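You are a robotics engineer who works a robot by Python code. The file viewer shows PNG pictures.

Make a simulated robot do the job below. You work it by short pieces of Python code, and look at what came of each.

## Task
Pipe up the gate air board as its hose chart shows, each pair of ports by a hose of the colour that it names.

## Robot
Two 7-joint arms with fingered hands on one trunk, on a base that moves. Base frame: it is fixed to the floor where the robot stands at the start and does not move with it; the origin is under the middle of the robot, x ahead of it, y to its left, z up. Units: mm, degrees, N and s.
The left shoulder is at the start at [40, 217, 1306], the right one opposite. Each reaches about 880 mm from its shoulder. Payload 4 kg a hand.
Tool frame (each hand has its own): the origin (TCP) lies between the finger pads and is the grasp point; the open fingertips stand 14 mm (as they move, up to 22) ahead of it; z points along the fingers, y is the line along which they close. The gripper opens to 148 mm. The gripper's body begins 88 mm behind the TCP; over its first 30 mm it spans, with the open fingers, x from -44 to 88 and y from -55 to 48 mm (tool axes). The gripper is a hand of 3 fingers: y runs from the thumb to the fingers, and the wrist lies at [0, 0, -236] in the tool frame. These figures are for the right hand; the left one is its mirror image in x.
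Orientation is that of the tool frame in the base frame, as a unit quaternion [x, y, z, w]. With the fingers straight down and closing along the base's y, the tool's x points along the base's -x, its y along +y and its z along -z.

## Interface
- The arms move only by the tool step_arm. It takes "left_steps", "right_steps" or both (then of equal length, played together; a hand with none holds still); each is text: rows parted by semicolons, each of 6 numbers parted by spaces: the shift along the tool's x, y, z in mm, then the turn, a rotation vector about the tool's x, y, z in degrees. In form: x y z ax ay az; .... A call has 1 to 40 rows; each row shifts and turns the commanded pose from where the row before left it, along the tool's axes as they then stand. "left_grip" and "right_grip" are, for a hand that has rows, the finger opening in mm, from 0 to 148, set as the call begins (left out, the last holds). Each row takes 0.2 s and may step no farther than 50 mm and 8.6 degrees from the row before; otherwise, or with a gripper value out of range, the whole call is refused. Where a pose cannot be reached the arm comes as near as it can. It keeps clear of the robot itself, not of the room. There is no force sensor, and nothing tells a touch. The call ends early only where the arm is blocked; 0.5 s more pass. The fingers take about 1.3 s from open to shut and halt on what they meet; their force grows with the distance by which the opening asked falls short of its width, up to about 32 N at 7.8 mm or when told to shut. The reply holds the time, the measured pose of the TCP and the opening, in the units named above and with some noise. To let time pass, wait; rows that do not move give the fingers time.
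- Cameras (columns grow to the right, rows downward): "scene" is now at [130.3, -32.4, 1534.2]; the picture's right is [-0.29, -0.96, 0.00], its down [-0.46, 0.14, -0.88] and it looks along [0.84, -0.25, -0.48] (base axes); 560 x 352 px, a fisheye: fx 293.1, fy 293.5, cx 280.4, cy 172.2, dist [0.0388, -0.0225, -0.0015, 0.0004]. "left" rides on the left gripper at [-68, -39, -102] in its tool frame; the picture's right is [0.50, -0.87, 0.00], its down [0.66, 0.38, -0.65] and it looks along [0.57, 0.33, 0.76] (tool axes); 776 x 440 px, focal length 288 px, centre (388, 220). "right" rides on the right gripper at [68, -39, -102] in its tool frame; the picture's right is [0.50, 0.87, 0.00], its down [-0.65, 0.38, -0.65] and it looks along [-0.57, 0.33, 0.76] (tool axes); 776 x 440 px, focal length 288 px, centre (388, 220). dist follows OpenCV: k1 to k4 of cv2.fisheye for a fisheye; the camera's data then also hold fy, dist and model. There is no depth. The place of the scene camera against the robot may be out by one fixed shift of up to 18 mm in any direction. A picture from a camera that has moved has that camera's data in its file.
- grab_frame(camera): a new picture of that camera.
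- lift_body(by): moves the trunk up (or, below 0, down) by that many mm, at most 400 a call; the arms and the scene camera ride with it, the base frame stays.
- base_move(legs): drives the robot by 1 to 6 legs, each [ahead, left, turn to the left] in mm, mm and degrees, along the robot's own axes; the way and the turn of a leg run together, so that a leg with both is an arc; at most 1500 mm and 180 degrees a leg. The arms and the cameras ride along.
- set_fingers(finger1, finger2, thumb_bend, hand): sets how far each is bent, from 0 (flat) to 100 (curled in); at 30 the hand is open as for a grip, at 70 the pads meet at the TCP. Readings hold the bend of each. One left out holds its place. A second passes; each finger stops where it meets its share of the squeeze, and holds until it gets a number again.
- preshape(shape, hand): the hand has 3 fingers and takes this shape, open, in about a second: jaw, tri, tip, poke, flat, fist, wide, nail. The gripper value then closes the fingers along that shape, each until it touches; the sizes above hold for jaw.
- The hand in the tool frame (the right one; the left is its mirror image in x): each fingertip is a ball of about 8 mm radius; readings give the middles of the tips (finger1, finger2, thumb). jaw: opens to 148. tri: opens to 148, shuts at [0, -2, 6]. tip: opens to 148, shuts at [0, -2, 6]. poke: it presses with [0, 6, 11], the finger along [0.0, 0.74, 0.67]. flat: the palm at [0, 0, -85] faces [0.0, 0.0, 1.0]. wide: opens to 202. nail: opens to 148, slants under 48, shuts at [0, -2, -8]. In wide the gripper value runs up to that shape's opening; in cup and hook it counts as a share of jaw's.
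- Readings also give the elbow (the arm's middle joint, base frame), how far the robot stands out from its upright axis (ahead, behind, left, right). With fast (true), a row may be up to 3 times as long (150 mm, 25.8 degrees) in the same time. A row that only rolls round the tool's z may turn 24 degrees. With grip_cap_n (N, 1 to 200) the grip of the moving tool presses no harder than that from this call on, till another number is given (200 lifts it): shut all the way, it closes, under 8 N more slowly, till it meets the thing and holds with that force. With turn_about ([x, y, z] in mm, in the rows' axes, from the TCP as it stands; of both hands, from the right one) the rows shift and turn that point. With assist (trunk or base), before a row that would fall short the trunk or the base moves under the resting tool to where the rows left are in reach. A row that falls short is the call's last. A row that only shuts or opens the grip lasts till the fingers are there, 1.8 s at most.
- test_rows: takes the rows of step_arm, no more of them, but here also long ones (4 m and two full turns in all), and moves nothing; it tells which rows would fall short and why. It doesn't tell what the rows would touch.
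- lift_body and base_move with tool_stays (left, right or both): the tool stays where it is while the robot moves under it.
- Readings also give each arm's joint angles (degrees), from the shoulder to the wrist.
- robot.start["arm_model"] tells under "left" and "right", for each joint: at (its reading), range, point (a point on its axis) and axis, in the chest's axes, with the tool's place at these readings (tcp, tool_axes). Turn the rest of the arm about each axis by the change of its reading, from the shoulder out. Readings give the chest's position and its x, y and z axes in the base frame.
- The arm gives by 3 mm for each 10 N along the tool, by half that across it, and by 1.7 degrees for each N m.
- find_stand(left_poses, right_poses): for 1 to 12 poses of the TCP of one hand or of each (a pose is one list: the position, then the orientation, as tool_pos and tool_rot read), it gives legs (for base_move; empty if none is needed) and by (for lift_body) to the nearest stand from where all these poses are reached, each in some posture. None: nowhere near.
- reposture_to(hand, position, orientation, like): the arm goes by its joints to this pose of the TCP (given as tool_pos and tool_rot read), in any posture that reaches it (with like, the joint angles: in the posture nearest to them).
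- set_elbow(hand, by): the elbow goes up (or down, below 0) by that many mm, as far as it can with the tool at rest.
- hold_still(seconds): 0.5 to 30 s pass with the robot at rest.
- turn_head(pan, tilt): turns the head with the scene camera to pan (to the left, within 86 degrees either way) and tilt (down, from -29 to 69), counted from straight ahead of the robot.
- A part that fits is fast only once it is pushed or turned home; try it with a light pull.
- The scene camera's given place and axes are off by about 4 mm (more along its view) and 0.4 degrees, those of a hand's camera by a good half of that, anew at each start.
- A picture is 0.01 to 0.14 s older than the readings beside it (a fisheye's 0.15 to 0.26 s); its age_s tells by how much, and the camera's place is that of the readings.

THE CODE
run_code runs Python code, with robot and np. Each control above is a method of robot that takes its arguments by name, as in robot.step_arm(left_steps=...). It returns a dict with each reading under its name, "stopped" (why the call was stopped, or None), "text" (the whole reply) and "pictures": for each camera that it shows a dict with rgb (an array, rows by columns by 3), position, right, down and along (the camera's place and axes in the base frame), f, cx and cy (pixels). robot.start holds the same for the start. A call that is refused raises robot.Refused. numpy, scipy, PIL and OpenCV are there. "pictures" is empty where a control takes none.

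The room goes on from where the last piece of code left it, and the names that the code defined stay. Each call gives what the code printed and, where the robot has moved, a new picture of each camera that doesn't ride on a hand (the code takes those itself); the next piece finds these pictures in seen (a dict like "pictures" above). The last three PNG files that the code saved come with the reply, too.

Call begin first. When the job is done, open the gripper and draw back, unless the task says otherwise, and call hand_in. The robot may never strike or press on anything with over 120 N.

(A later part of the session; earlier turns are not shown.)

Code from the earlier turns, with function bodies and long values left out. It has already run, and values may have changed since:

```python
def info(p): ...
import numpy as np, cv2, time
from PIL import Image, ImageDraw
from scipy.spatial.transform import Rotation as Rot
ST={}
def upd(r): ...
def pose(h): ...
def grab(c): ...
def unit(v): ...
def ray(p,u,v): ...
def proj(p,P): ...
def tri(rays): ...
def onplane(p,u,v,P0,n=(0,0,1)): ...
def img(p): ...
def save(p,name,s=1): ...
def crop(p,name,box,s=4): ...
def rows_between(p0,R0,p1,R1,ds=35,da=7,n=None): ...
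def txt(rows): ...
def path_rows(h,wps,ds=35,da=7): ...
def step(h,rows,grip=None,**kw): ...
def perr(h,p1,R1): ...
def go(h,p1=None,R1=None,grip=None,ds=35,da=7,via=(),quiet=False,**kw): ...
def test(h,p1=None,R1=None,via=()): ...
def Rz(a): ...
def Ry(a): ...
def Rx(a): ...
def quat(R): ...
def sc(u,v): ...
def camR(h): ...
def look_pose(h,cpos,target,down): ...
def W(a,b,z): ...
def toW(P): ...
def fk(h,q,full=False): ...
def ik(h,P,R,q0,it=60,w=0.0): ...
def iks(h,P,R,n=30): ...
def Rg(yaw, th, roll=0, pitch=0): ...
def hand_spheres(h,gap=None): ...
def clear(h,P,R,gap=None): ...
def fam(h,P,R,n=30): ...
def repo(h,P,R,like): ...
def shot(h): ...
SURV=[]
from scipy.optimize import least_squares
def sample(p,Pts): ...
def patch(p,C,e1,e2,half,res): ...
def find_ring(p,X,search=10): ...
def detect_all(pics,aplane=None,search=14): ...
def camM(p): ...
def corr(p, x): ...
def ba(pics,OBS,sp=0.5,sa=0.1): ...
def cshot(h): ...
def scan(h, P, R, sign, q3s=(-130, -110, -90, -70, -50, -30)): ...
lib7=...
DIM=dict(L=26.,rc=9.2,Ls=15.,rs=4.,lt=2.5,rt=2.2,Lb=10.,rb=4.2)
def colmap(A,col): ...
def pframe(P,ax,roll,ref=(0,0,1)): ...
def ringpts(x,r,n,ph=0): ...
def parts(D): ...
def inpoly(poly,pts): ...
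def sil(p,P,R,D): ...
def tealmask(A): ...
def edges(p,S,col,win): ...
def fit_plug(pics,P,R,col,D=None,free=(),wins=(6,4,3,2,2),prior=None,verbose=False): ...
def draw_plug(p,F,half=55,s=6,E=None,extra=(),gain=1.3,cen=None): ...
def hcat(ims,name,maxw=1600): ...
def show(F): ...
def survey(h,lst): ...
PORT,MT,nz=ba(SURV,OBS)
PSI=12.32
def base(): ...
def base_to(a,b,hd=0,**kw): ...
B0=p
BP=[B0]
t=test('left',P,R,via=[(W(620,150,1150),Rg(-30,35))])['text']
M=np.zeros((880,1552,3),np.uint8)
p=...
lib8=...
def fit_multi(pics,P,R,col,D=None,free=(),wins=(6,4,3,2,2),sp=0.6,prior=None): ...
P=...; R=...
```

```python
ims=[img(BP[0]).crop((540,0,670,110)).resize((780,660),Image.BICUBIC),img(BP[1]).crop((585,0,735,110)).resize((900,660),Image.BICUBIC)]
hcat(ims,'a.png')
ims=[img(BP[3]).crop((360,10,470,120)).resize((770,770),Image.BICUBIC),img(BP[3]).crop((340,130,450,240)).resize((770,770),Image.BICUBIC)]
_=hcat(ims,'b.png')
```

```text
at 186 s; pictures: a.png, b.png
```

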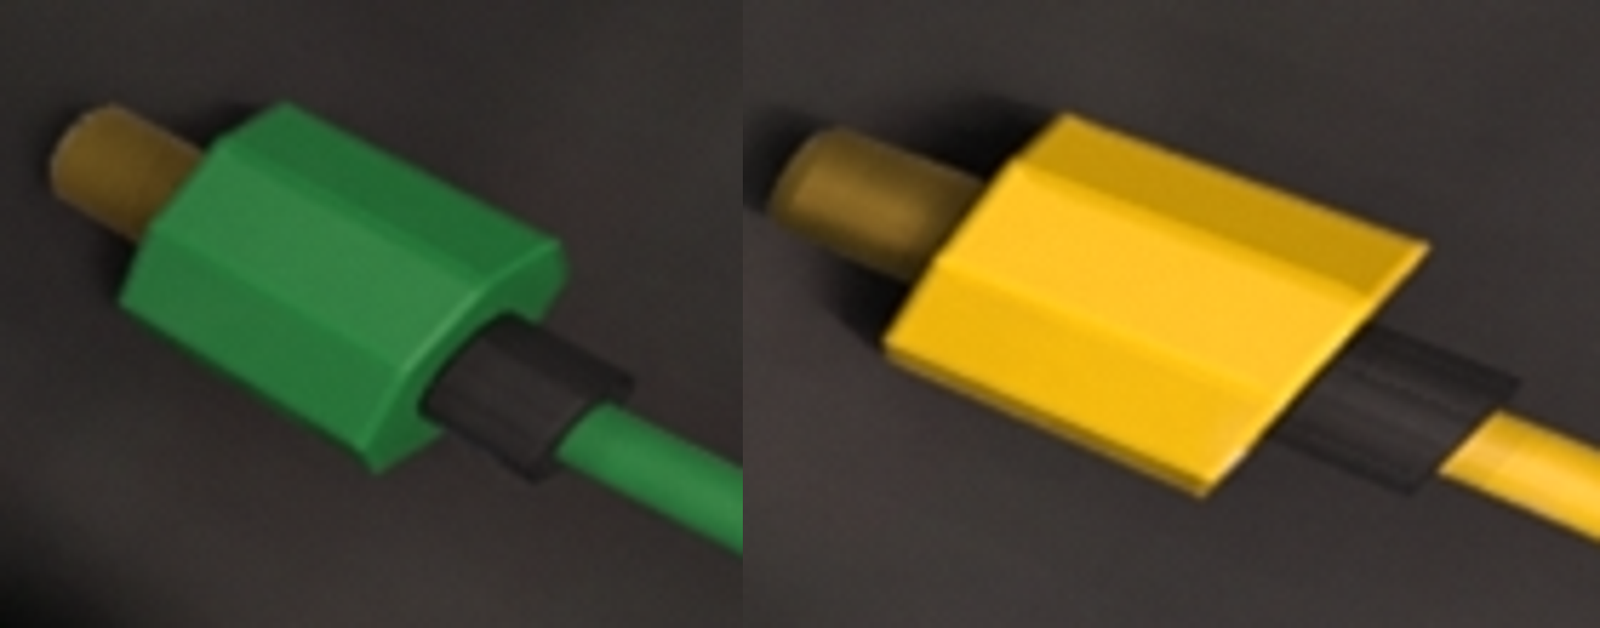

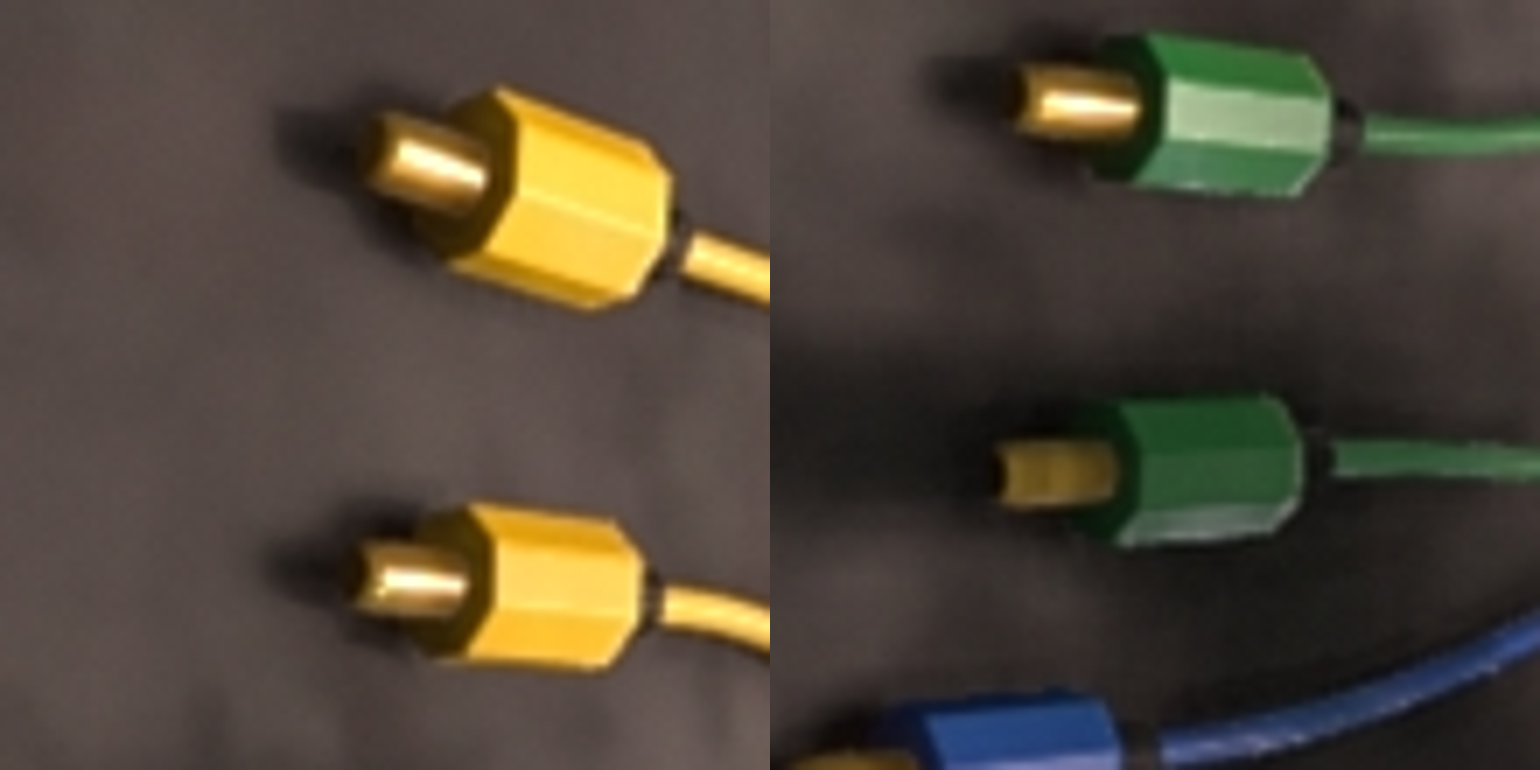

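```python
lib7=lib7.replace("ringpts(0,D['rc'],6),ringpts(-D['L'],D['rc'],6)","ringpts(0,D['rc'],8,np.pi/8),ringpts(-D['L'],D['rc'],8,np.pi/8)").replace("12*st","16*st").replace("DIM=dict(L=26.,rc=9.2,Ls=15.,rs=4.,lt=2.5,rt=2.2,Lb=10.,rb=4.2)","DIM=dict(L=25.,rc=8.66,Ls=14.,rs=3.7,lt=2.,rt=2.5,Lb=10.,rb=4.2)")
lib8=lib8.replace("12*st","16*st"); exec(lib7); exec(lib8)
FF=[]
for nm,col,pics,tips in[('a.png','green',[BP[0],BP[1],BP[2],BP[3]],[(552,27),(1257-776,79),(404,583-440),(1152-776,584-440)]),('b.png','green',BP,[(495,99),(1218-776,138),(413,636-440),(1149-776,637-440)]),('c.png','blue',BP[1:],[(1168-776,154),(391,679-440),(1120-776,682-440)]),('d.png','blue',BP[:2]+BP[3:],[(408,167),(1146-776,192),(1118-776,733-440)])]:
    X,e=tri([ray(p,*uv) for p,uv in zip(pics,tips)])
    P,R=pframe(X+W(0,-14,0),W(0,1,0),0)
    F=fit_multi(pics,P,R,col,free=('L','rc','Ls','rs','lt','rt'),wins=(6,4,3,3,2,2),sp=1.2); show(F); print({k:round(v,2) for k,v in F['D'].items()},F['off'].ravel()); FF.append(F)
    if nm!='d.png': hcat([draw_plug(p,F,50,5,e) for p,e in zip(F['cams'],F['E'])],nm)
```

```text
face [612.82   7.74 969.26] yaw 91.2 pitch -2.1 n 329 110 med 0.14 inl 0.95 sd [0.2  0.27 0.48 0.4  0.63 0.07]
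{'L': 23.88, 'rc': 8.27, 'Ls': 14.16, 'rs': 3.53, 'lt': 1.32, 'rt': 2.75, 'Lb': 10.0, 'rb': 4.2} [ 0.72  1.27  0.94 -0.47  0.17  0.21  0.16 -1.51 -0.78 -0.41  0.07 -0.38]
face [573.06   7.25 968.43] yaw 91.7 pitch 1.3 n 279 103 med 0.12 inl 0.90 sd [0.23 0.26 0.48 1.51 0.62 0.15]
{'L': 24.11, 'rc': 8.52, 'Ls': 13.83, 'rs': 3.6, 'lt': 1.48, 'rt': 2.42, 'Lb': 10.0, 'rb': 4.2} [ 0.51  1.35  0.41 -0.65  0.2   0.01  0.09 -1.68 -0.45  0.05  0.13  0.04]
face [539.69  31.23 968.74] yaw 88.2 pitch 3.8 n 187 62 med 0.15 inl 0.93 sd [0.31 0.28 0.49 1.03 0.79 0.15]
{'L': 24.07, 'rc': 9.15, 'Ls': 13.44, 'rs': 3.66, 'lt': 2.08, 'rt': 2.6, 'Lb': 10.0, 'rb': 4.2} [-0.49  0.83  0.33  0.13 -0.88 -0.46  0.36  0.05  0.13]
face [499.28  30.17 966.25] yaw 89.7 pitch 0.2 n 169 65 med 0.10 inl 0.96 sd [0.37 0.32 0.49 2.89 0.83 0.47]
{'L': 24.27, 'rc': 8.67, 'Ls': 14.19, 'rs': 3.52, 'lt': 1.34, 'rt': 2.39, 'Lb': 10.0, 'rb': 4.2} [ 0.15  0.29  0.03 -0.28 -0.4   0.09  0.14  0.11 -0.11]
at 186 s; pictures: a.png, b.png, c.png
```

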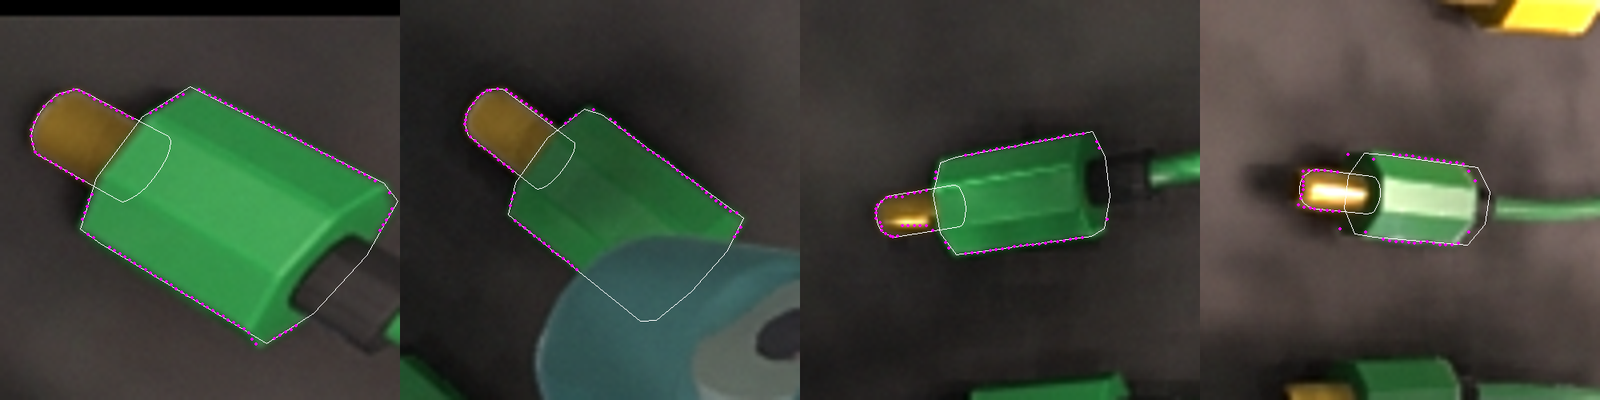

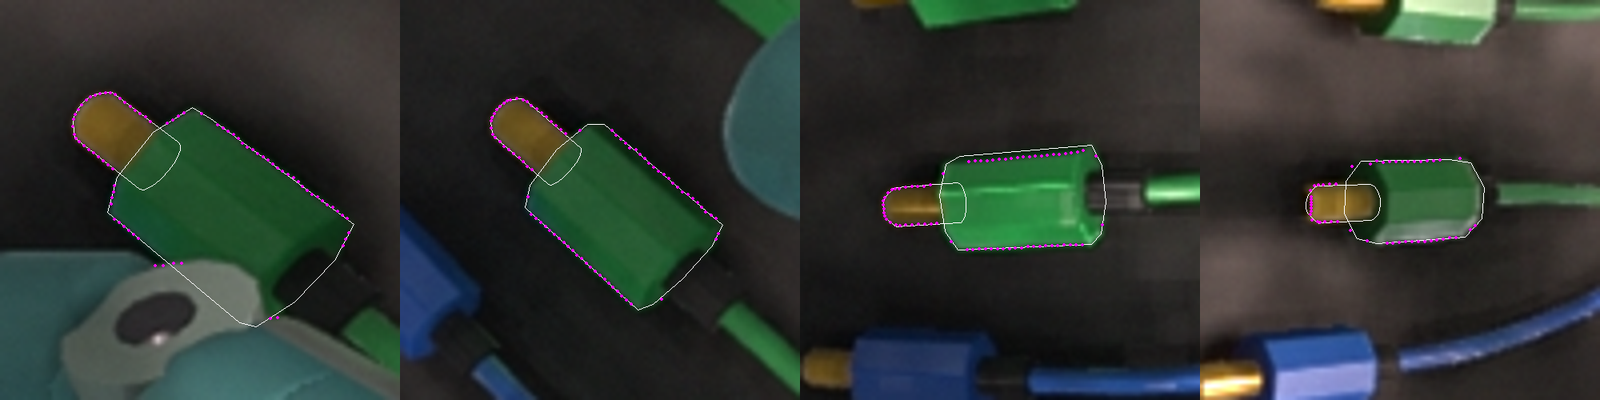

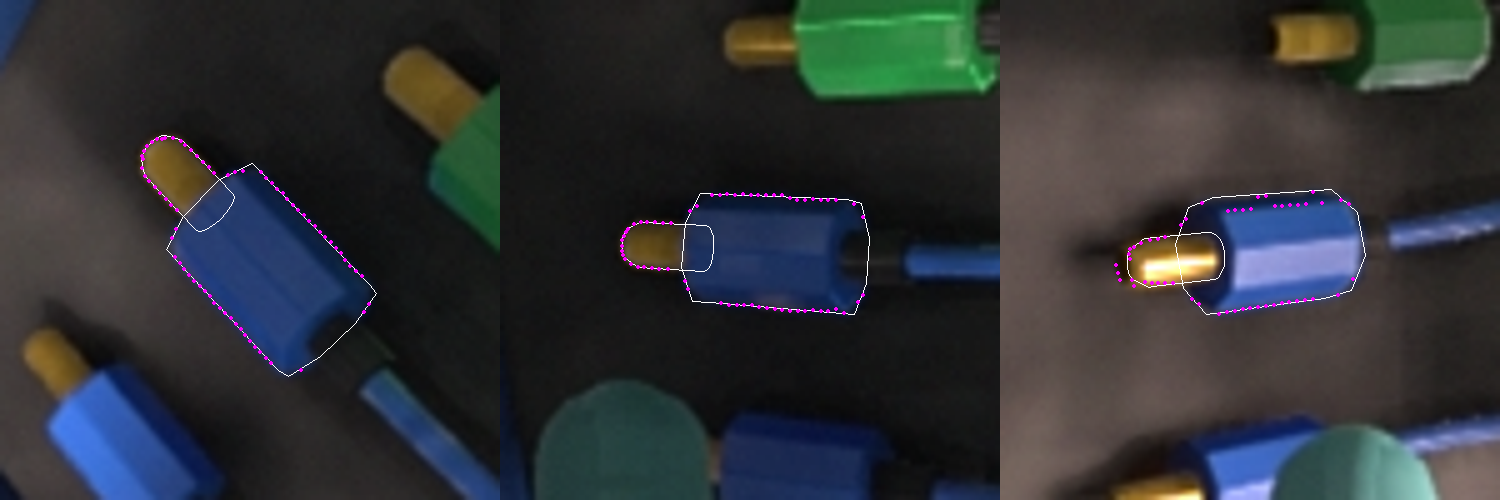

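```python
lib7=lib7.replace("DIM=dict(L=25.,rc=8.66,Ls=14.,rs=3.7,lt=2.,rt=2.5,Lb=10.,rb=4.2)","DIM=dict(L=24.,rc=8.6,Ls=14.,rs=3.55,lt=1.4,rt=2.55,Lb=10.,rb=4.2)"); exec(lib7)
open('lib7.py','w').write(lib7); open('lib8.py','w').write(lib8)
ZT=960.; ZA=968.
lib9=r'''
CMD={}; CN={}
def sync(h): CMD[h]=pose(h); CN[h]=1
def blend(h):
    p,R=pose(h); pc,Rc=CMD[h]; e=p-pc; ea=Rot.from_matrix(R@Rc.T).as_rotvec()
    if np.linalg.norm(e)>5 or np.degrees(np.linalg.norm(ea))>1.5: print('  (off by',e,np.degrees(ea),': resync)'); sync(h); return
    CN[h]=min(CN[h]+1,5); k=1/CN[h]; CMD[h]=(pc+k*e,Rot.from_rotvec(k*ea).as_matrix()@Rc)
def path_rows(h,wps,ds=35,da=7):
    p0,R0=CMD[h]; rows=[]
    for p1,R1 in wps:
        p1=p0 if p1 is None else np.array(p1,float); R1=R0 if R1 is None else R1
        rows+=rows_between(p0,R0,p1,R1,ds,da); p0,R0=p1,R1
    return rows,p0,R0
class Halt(Exception): pass
def go(h,p1=None,R1=None,grip=None,ds=35,da=7,via=(),quiet=False,free=True,check=True,**kw):
    rows,p1,R1=path_rows(h,list(via)+[(p1,R1)],ds,da)
    if check and len(rows)>3:
        t=robot.test_rows(**{h+'_steps':txt(rows if len(rows)<=40 else path_rows(h,list(via)+[(p1,R1)],150,25)[0])})['text']
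        if not t.startswith('every'): raise Halt(t)
    r=step(h,rows,grip,**kw); CMD[h]=(p1,R1)
    e,ea=perr(h,p1,R1)
    if not quiet: print(h,'at',toW(pose(h)[0]),'err',toW(e),toW(ea),'q',np.round(ST[h+'_joint angles']),'elb',toW(ST[h+'_elbow']).round())
    if r['stopped']: sync(h); raise Halt(r['stopped'])
    if free: blend(h)
    return r
def mv(h,d,**kw): return go(h,CMD[h][0]+W(*d),**kw)
def fingers(h,f1=None,f2=None,th=None,quiet=False):
    a={k:v for k,v in(('finger1',f1),('finger2',f2),('thumb_bend',th)) if v is not None}
    r=upd(robot.set_fingers(hand=h,**a))
    if not quiet: print(h,'bend',ST[h+'_bend'],'tips',ST[h+'_fingertips'])
    return r
PIN=np.array([0,9.25,5.5])
def pinch_pose(X,yaw,th,roll=0):
    R=Rg(yaw,th,roll); return np.array(X)-R@PIN,R
_repo=repo
def repo(h,P,R,like):
    r=_repo(h,P,R,like); CMD[h]=(np.array(P,float),R); CN[h]=3; blend(h); return r
_base_to=base_to
def base_to(*a,**k):
    _base_to(*a,**k); sync('left'); sync('right')
def yawof(v): a=toW(v); return float(np.degrees(np.arctan2(a[1],a[0])))
def table_prior(P,R): return np.array([(P[2]-ZA)/0.3,R[2,0]*57.3/0.7,R[2,1]*57.3/2])
'''
open('lib9.py','w').write(lib9); exec(lib9)
sync('left'); sync('right')
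go('left',W(600,200,1080),Rg(-30,40))
X=W(539.5,31.3-12,ZA+1)
P,R=pinch_pose(X,90,70)
go('right',P+[0,0,40],R,via=[(P+[0,0,110],R)])
fingers('right',61,61,57)
p=cshot('right')
F=fit_plug([p],*pframe(W(539.5,31.3,ZA),W(0,1,0),0),'blue',prior=table_prior); show(F)
save(p,'right.png',2); draw_plug(p,F,70,6,F['E'][0]).save('a.png')
```

```text
left at [ 599.64  199.34 1079.5 ] err [-0.36 -0.66 -0.5 ] [-0.05 -0.3  -0.15] q [  58.   63.  -66.  133.   61.  -66. -117.] elb [ 301.  532. 1212.]
right at [ 538.14   25.98 1017.1 ] err [-1.36 -0.14 -0.23] [-0.05  0.23  0.31] q [ 104.   17. -122.  107.  -93.   46.  -20.] elb [ 480. -294. 1379.]
right bend [61.0, 61.0, 56.0] tips [[22.1, 12.2, 6.9], [-22.4, 13.0, 6.4], [-0.7, -34.4, 6.6]]
face [540.02  30.7  967.81] yaw 90.0 pitch -0.2 n 69 36 med 0.12 inl 0.87 sd [0.22 0.07 0.48 2.04 0.73 0.44]
at 192 s; pictures: scene, right.png, a.png
```

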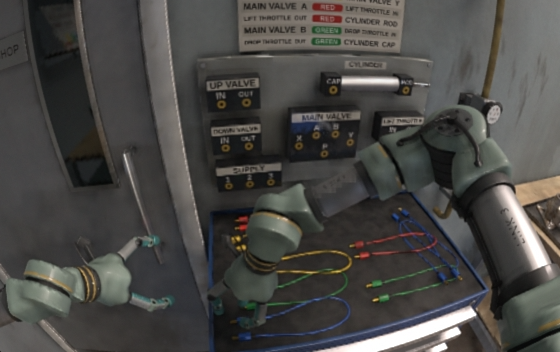

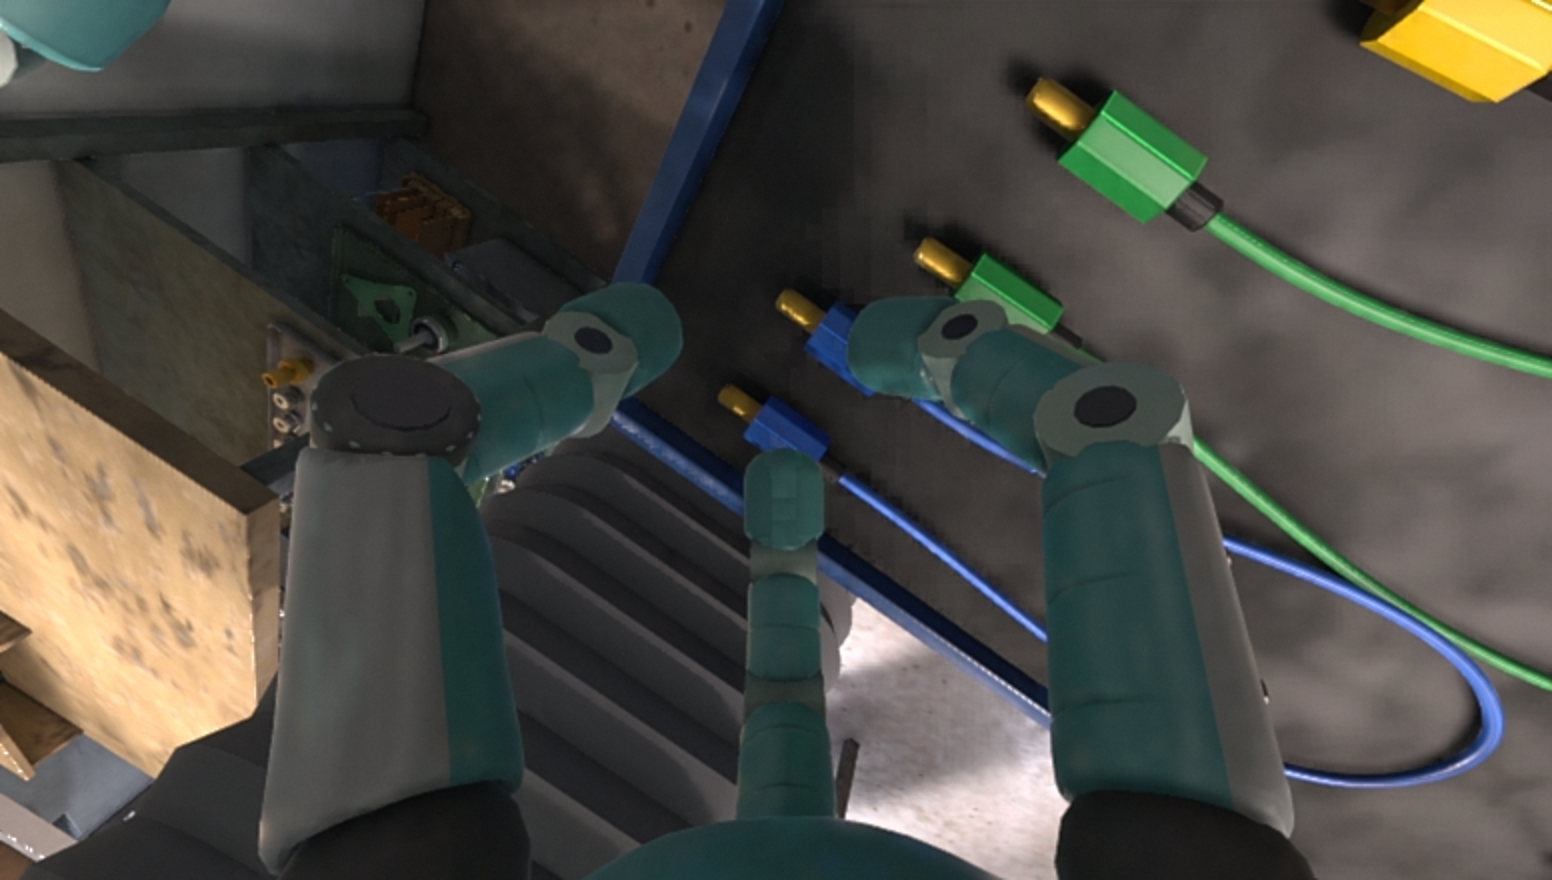

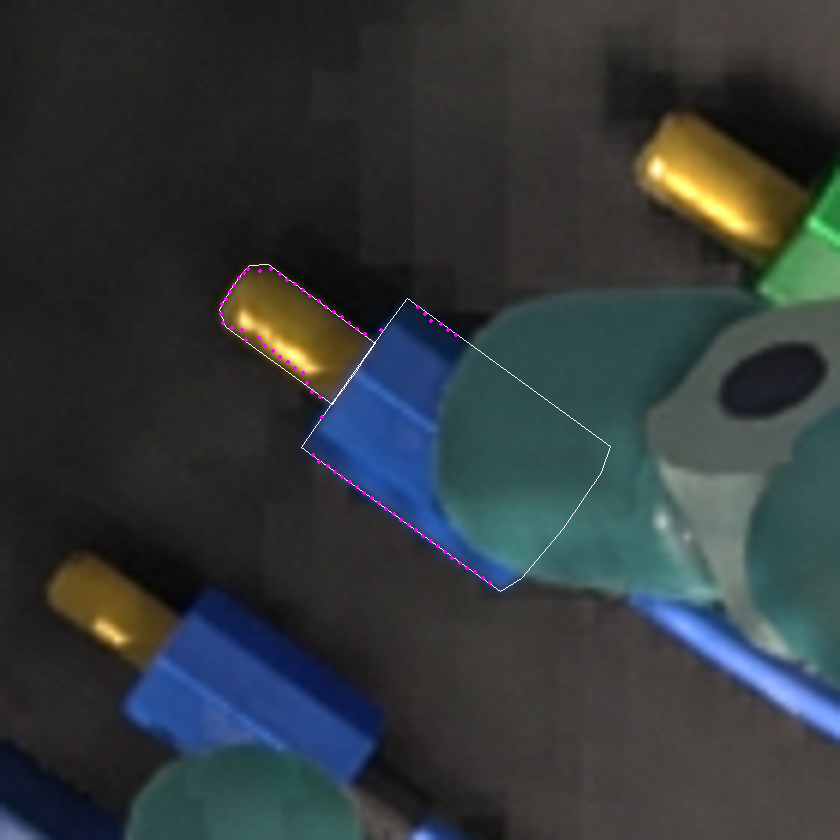

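```python
def two(name='a.png',cen=None,half=90,hs=('right','left'),s=4):
    ims=[];ps=[]
    for h in hs:
        p=cshot(h); ps.append(p)
        c=proj(p,cen if cen is not None else pose('right')[0]).round().astype(int)
        hf=half if h==hs[0] else int(half*0.7)
        ims.append(img(p).crop((c[0]-hf,c[1]-hf,c[0]+hf,c[1]+hf)).point(lambda v:min(255,int(v*1.25))).resize((2*half*s,2*half*s),Image.BICUBIC))
    hcat(ims,name); return ps
fingers('right',62,62)
X=F['P']-F['R'][:,0]*11; X[2]=ZA+2
P,R=pinch_pose(X,90,70)
go('right',P,R,ds=8,free=False)
print(ST['right_fingertips'])
ps=two()
```

```text
right bend [62.0, 62.0, 56.0] tips [[20.2, 11.8, 6.2], [-19.7, 11.4, 5.6], [-0.7, -34.4, 6.6]]
right at [538.43  25.91 981.4 ] err [-1.6  -0.6   3.07] [-0.07  0.02  0.16] q [ 100.   15. -124.  104.  -96.   44.  -18.] elb [ 486. -285. 1354.]
[[18.7, 10.4, 4.4], [-19.4, 10.9, 5.9], [-0.7, -34.4, 6.6]]
at 196 s; pictures: scene, a.png
```

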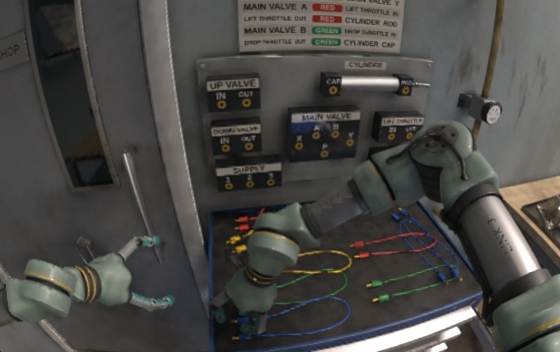

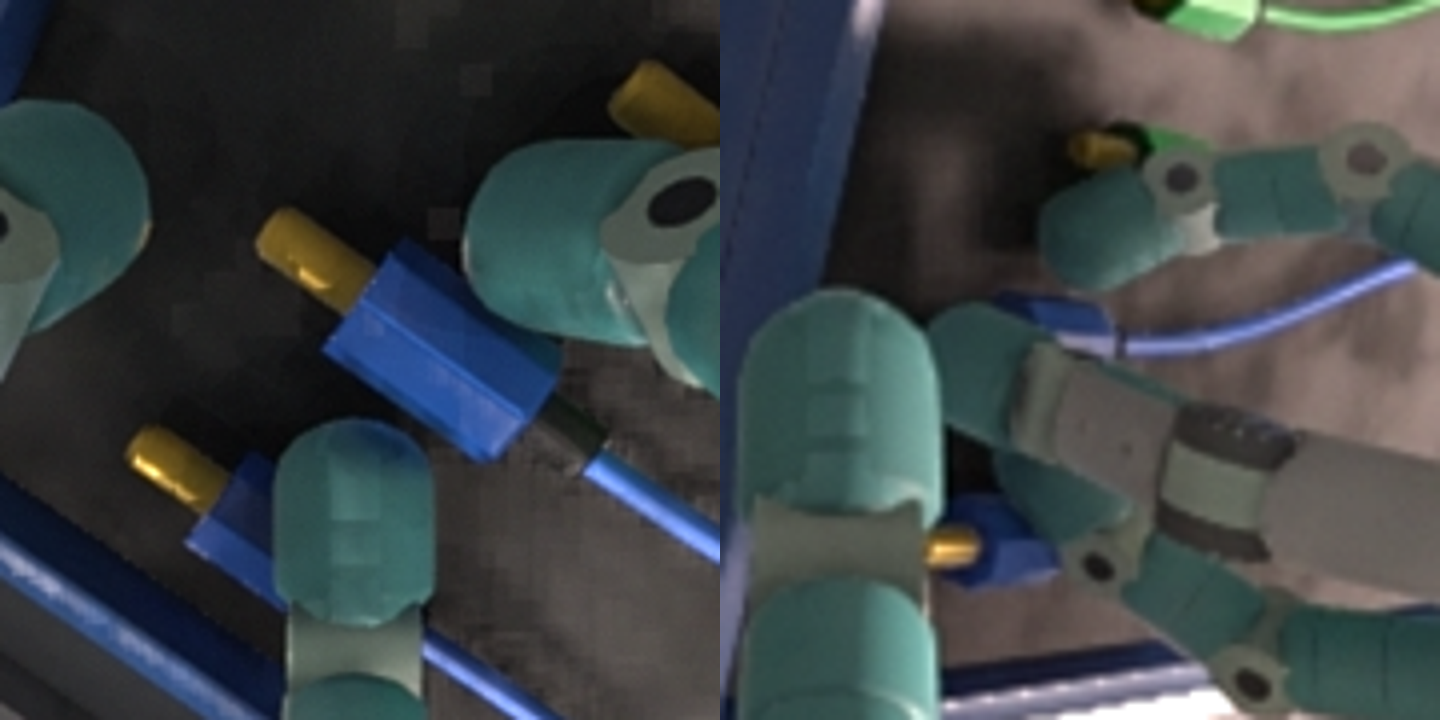

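```python
fingers('right',72,72)
print(toW(pose('right')[0]))
p1=cshot('right')
mv('right',(0,0,35),ds=8)
print(ST['right_bend'],ST['right_fingertips'])
ps=two()
hcat([img(p1).crop((300,100,480,280)).resize((720,720),Image.BICUBIC)],'b.png')
```

```text
right bend [65.0, 69.0, 56.0] tips [[14.4, 5.3, 8.8], [-11.4, 0.0, 5.9], [-0.7, -34.4, 6.6]]
[540.69  26.44 979.8 ]
right at [ 538.71   26.26 1013.5 ] err [-1.31 -0.26  0.17] [-0.04  0.25  0.2 ] q [ 103.   17. -122.  106.  -93.   46.  -20.] elb [ 482. -291. 1375.]
[64.0, 69.0, 56.0] [[16.1, 4.8, 8.7], [-9.6, 0.7, 5.9], [-0.7, -34.4, 6.6]]
at 201 s; pictures: scene, a.png, b.png
```

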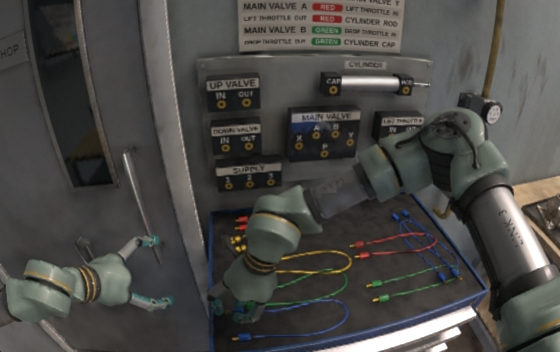

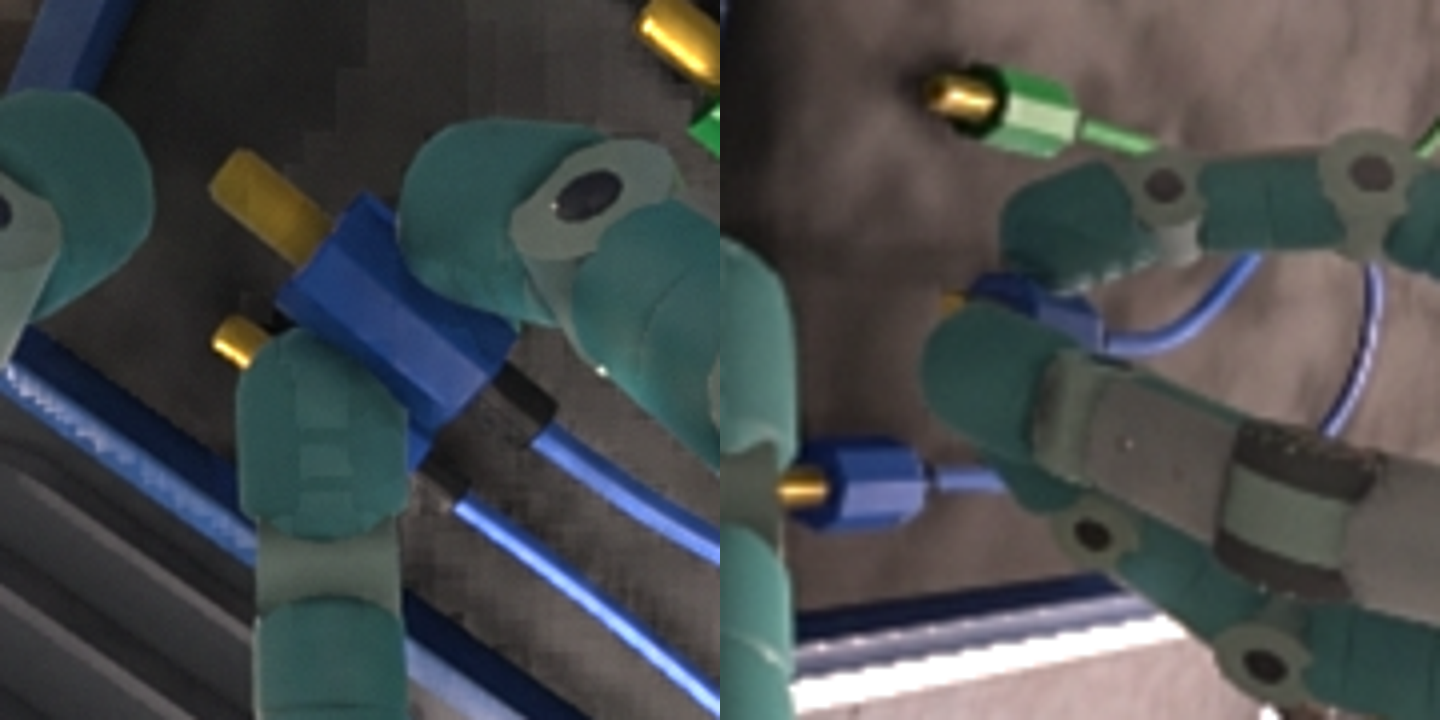

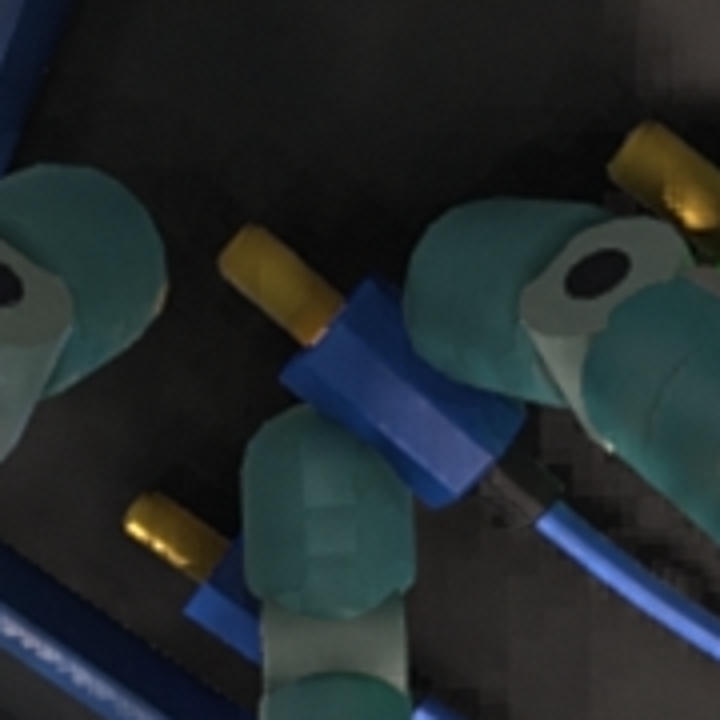

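```python
def inhand(h,col,F0=None,wins=(8,6,4,3,2,2),p=None,prior=None):
    # plug pose from the hand's own camera; F0=(P,R) in tool frame
    p=cshot(h) if p is None else p
    Pt,Rt=tool_from_cam(p)
    F=fit_plug([p],Pt+Rt@F0[0],Rt@F0[1],col,wins=wins,prior=prior)
    if F is None: return p,None
    F['Pt'],F['Rt']=Rt.T@(F['P']-Pt),Rt.T@F['R']
    return p,F
# nominal camera mount (as the pictures report it), averaged over the survey
NOM={}
for h in('left','right'):
    L=[p for p in SURV if p['hand']==h]
    NOM[h]=(np.mean([p['tool'][1].T@(p['position']-p['tool'][0]) for p in L],0),Rot.from_matrix([p['tool'][1].T@camM(p) for p in L]).mean().as_matrix())
    x=MT[int(h=='right')]; c,Mx=NOM[h]; NOM[h]=(c+Mx@x[:3],Mx@Rot.from_rotvec(np.radians(x[3:])).as_matrix()); print(h,NOM[h][0])
def tool_from_cam(p):
    c,Mx=NOM[p['hand']]; R=camM(p)@Mx.T; return p['position']-R@c,R
def plugT(th,back,pin=PIN):
    R=Rg(0,th).T@Rz(PSI); return pin+R[:,0]*back,R
p,F=inhand('right','blue',plugT(70,11,np.array([3,3,7.])),p=ps[0]); show(F); print(F['Pt'],F['Rt'][:,0])
draw_plug(p,F,70,6,F['E'][0]).save('a.png')
P,R=pinch_pose(W(770,-220,ZA+45),50,60)
print(test('right',P,R)['text'])
```

```text
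left [-68.84 -38.71 -98.85]
right [  68.31  -40.43 -100.83]
face [ 542.13   37.48 1004.06] yaw 85.6 pitch -0.8 n 65 46 med 0.13 inl 0.97 sd [0.2  0.07 0.36 2.97 1.11 0.65]
[ 3.11 -6.44 12.18] [ 0.08 -0.93  0.35]
every row is in reach
right fingertips at the last pose, as now bent (base frame): [[816.0, -53.0, 1013.0], [794.0, -39.0, 1018.0], [817.0, -17.0, 1035.0]]
at 201 s; pictures: scene, a.png
```

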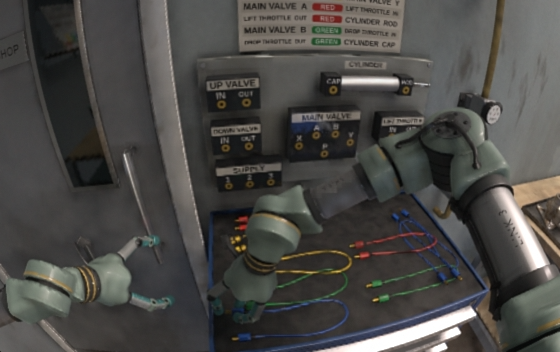

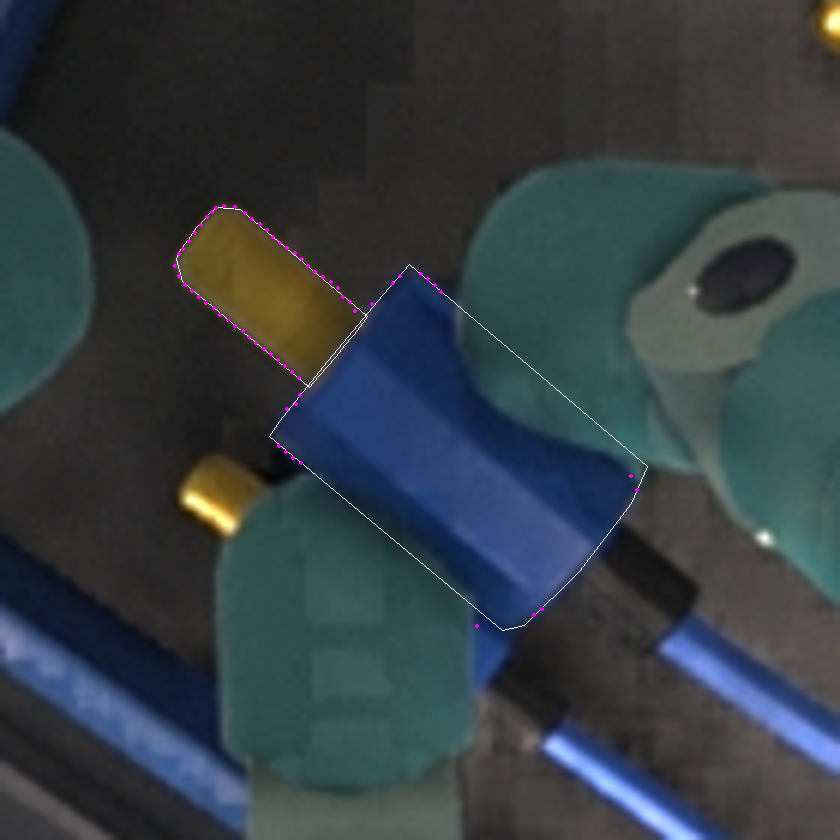

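```python
def hold_pose(Pt,Rt,face,yaw,roll=0,pitch=0,upT=(0,-1,-0.3)):
    # tool pose that puts the plug face at `face` with the given heading; roll 0 = thumb side up
    a=Rt[:,0]; u=np.array(upT,float); u=unit(u-a*(u@a)); Mt=np.stack([a,np.cross(u,a),u],1)
    R=Rz(PSI+yaw)@Ry(pitch)@Rx(roll)@Mt.T
    return np.array(face)-R@Pt,R
P,R=hold_pose(F['Pt'],F['Rt'],W(760,-215,ZA),50,upT=(0,-0.3,-1))
print(clear('right',P,R))
go('right',P+[0,0,45],R,via=[(CMD['right'][0]+[0,0,25],None)],ds=25,da=5)
p,F=inhand('right','blue',(F['Pt'],F['Rt'])); show(F); print(F['Pt'],F['Rt'][:,0],ST['right_fingertips'])
save(p,'right.png',2)
```

```text
{'board': 18.9, 'table': 0.1}
right at [ 751.22 -221.59 1024.  ] err [-0.22  0.03  1.92] [-0.16  0.02  0.11] q [  98.   33. -120.   66.  -77.   60.  -48.] elb [ 448. -389. 1338.]
face [ 760.94 -213.51 1014.51] yaw 47.6 pitch 4.1 n 76 44 med 0.15 inl 0.88 sd [0.18 0.14 0.42 1.78 1.   0.88]
[ 3.34 -6.6  11.73] [ 0.13 -0.95  0.28] [[16.1, 4.8, 8.7], [-9.6, 0.7, 5.9], [-0.7, -34.4, 6.6]]
at 206 s; pictures: scene, right.png
```

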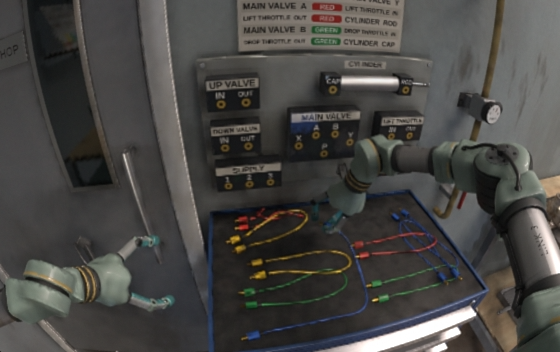

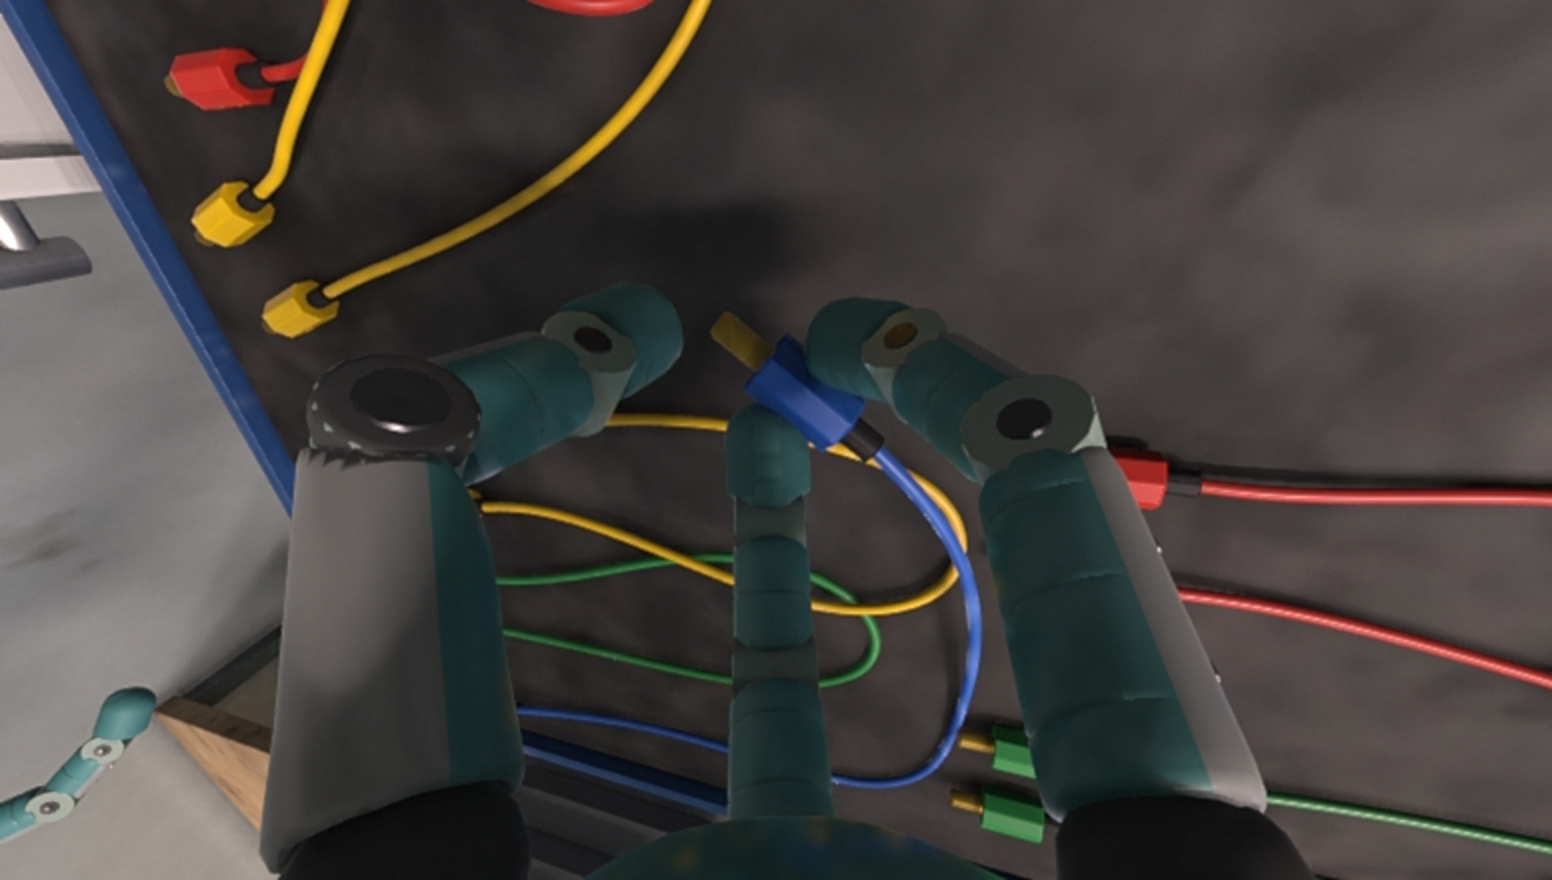

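```python
P,R=hold_pose(F['Pt'],F['Rt'],W(755,-215,ZA+0.5),48,upT=(0,-0.3,-1))
go('right',P,R,ds=10,free=False)
fingers('right',59,59,52)
mv('right',(0,0,30),ds=10)
P,R=pinch_pose(W(742,-229,ZA+30),48,35)
go('right',P,R)
p=cshot('right')
F=fit_plug([p],*pframe(W(755,-215,ZA),Rz(48)@W(1,0,0),0),'blue',prior=table_prior,wins=(10,8,6,4,3,2,2)); show(F)
save(p,'right.png',2); draw_plug(p,F,70,6,F['E'][0]).save('a.png')
```

```text
right at [ 748.96 -219.77  979.3 ] err [2.22 1.28 1.45] [ 0.04 -0.25 -0.06] q [  94.   29. -121.   62.  -78.   60.  -49.] elb [ 464. -369. 1315.]
right bend [62.0, 59.0, 52.0] tips [[19.1, 7.1, 10.1], [-27.1, 12.1, 6.1], [-0.1, -41.0, 6.2]]
right at [ 747.44 -221.07 1008.2 ] err [ 0.71 -0.03  0.35] [-0.01 -0.07 -0.27] q [  97.   30. -122.   64.  -79.   62.  -48.] elb [ 459. -373. 1333.]
right at [ 743.67 -228.95 1009.7 ] err [ 1.14 -0.55  0.97] [ 0.06 -0.07  0.13] q [ 76.  52. -97.  82. -62.  24. -54.] elb [ 372. -482. 1244.]
face [ 761.39 -214.86  964.78] yaw 17.1 pitch -1.9 n 65 21 med 0.19 inl 0.85 sd [0.12 0.45 0.61 1.43 0.83 0.69]
at 212 s; pictures: scene, right.png, a.png
```

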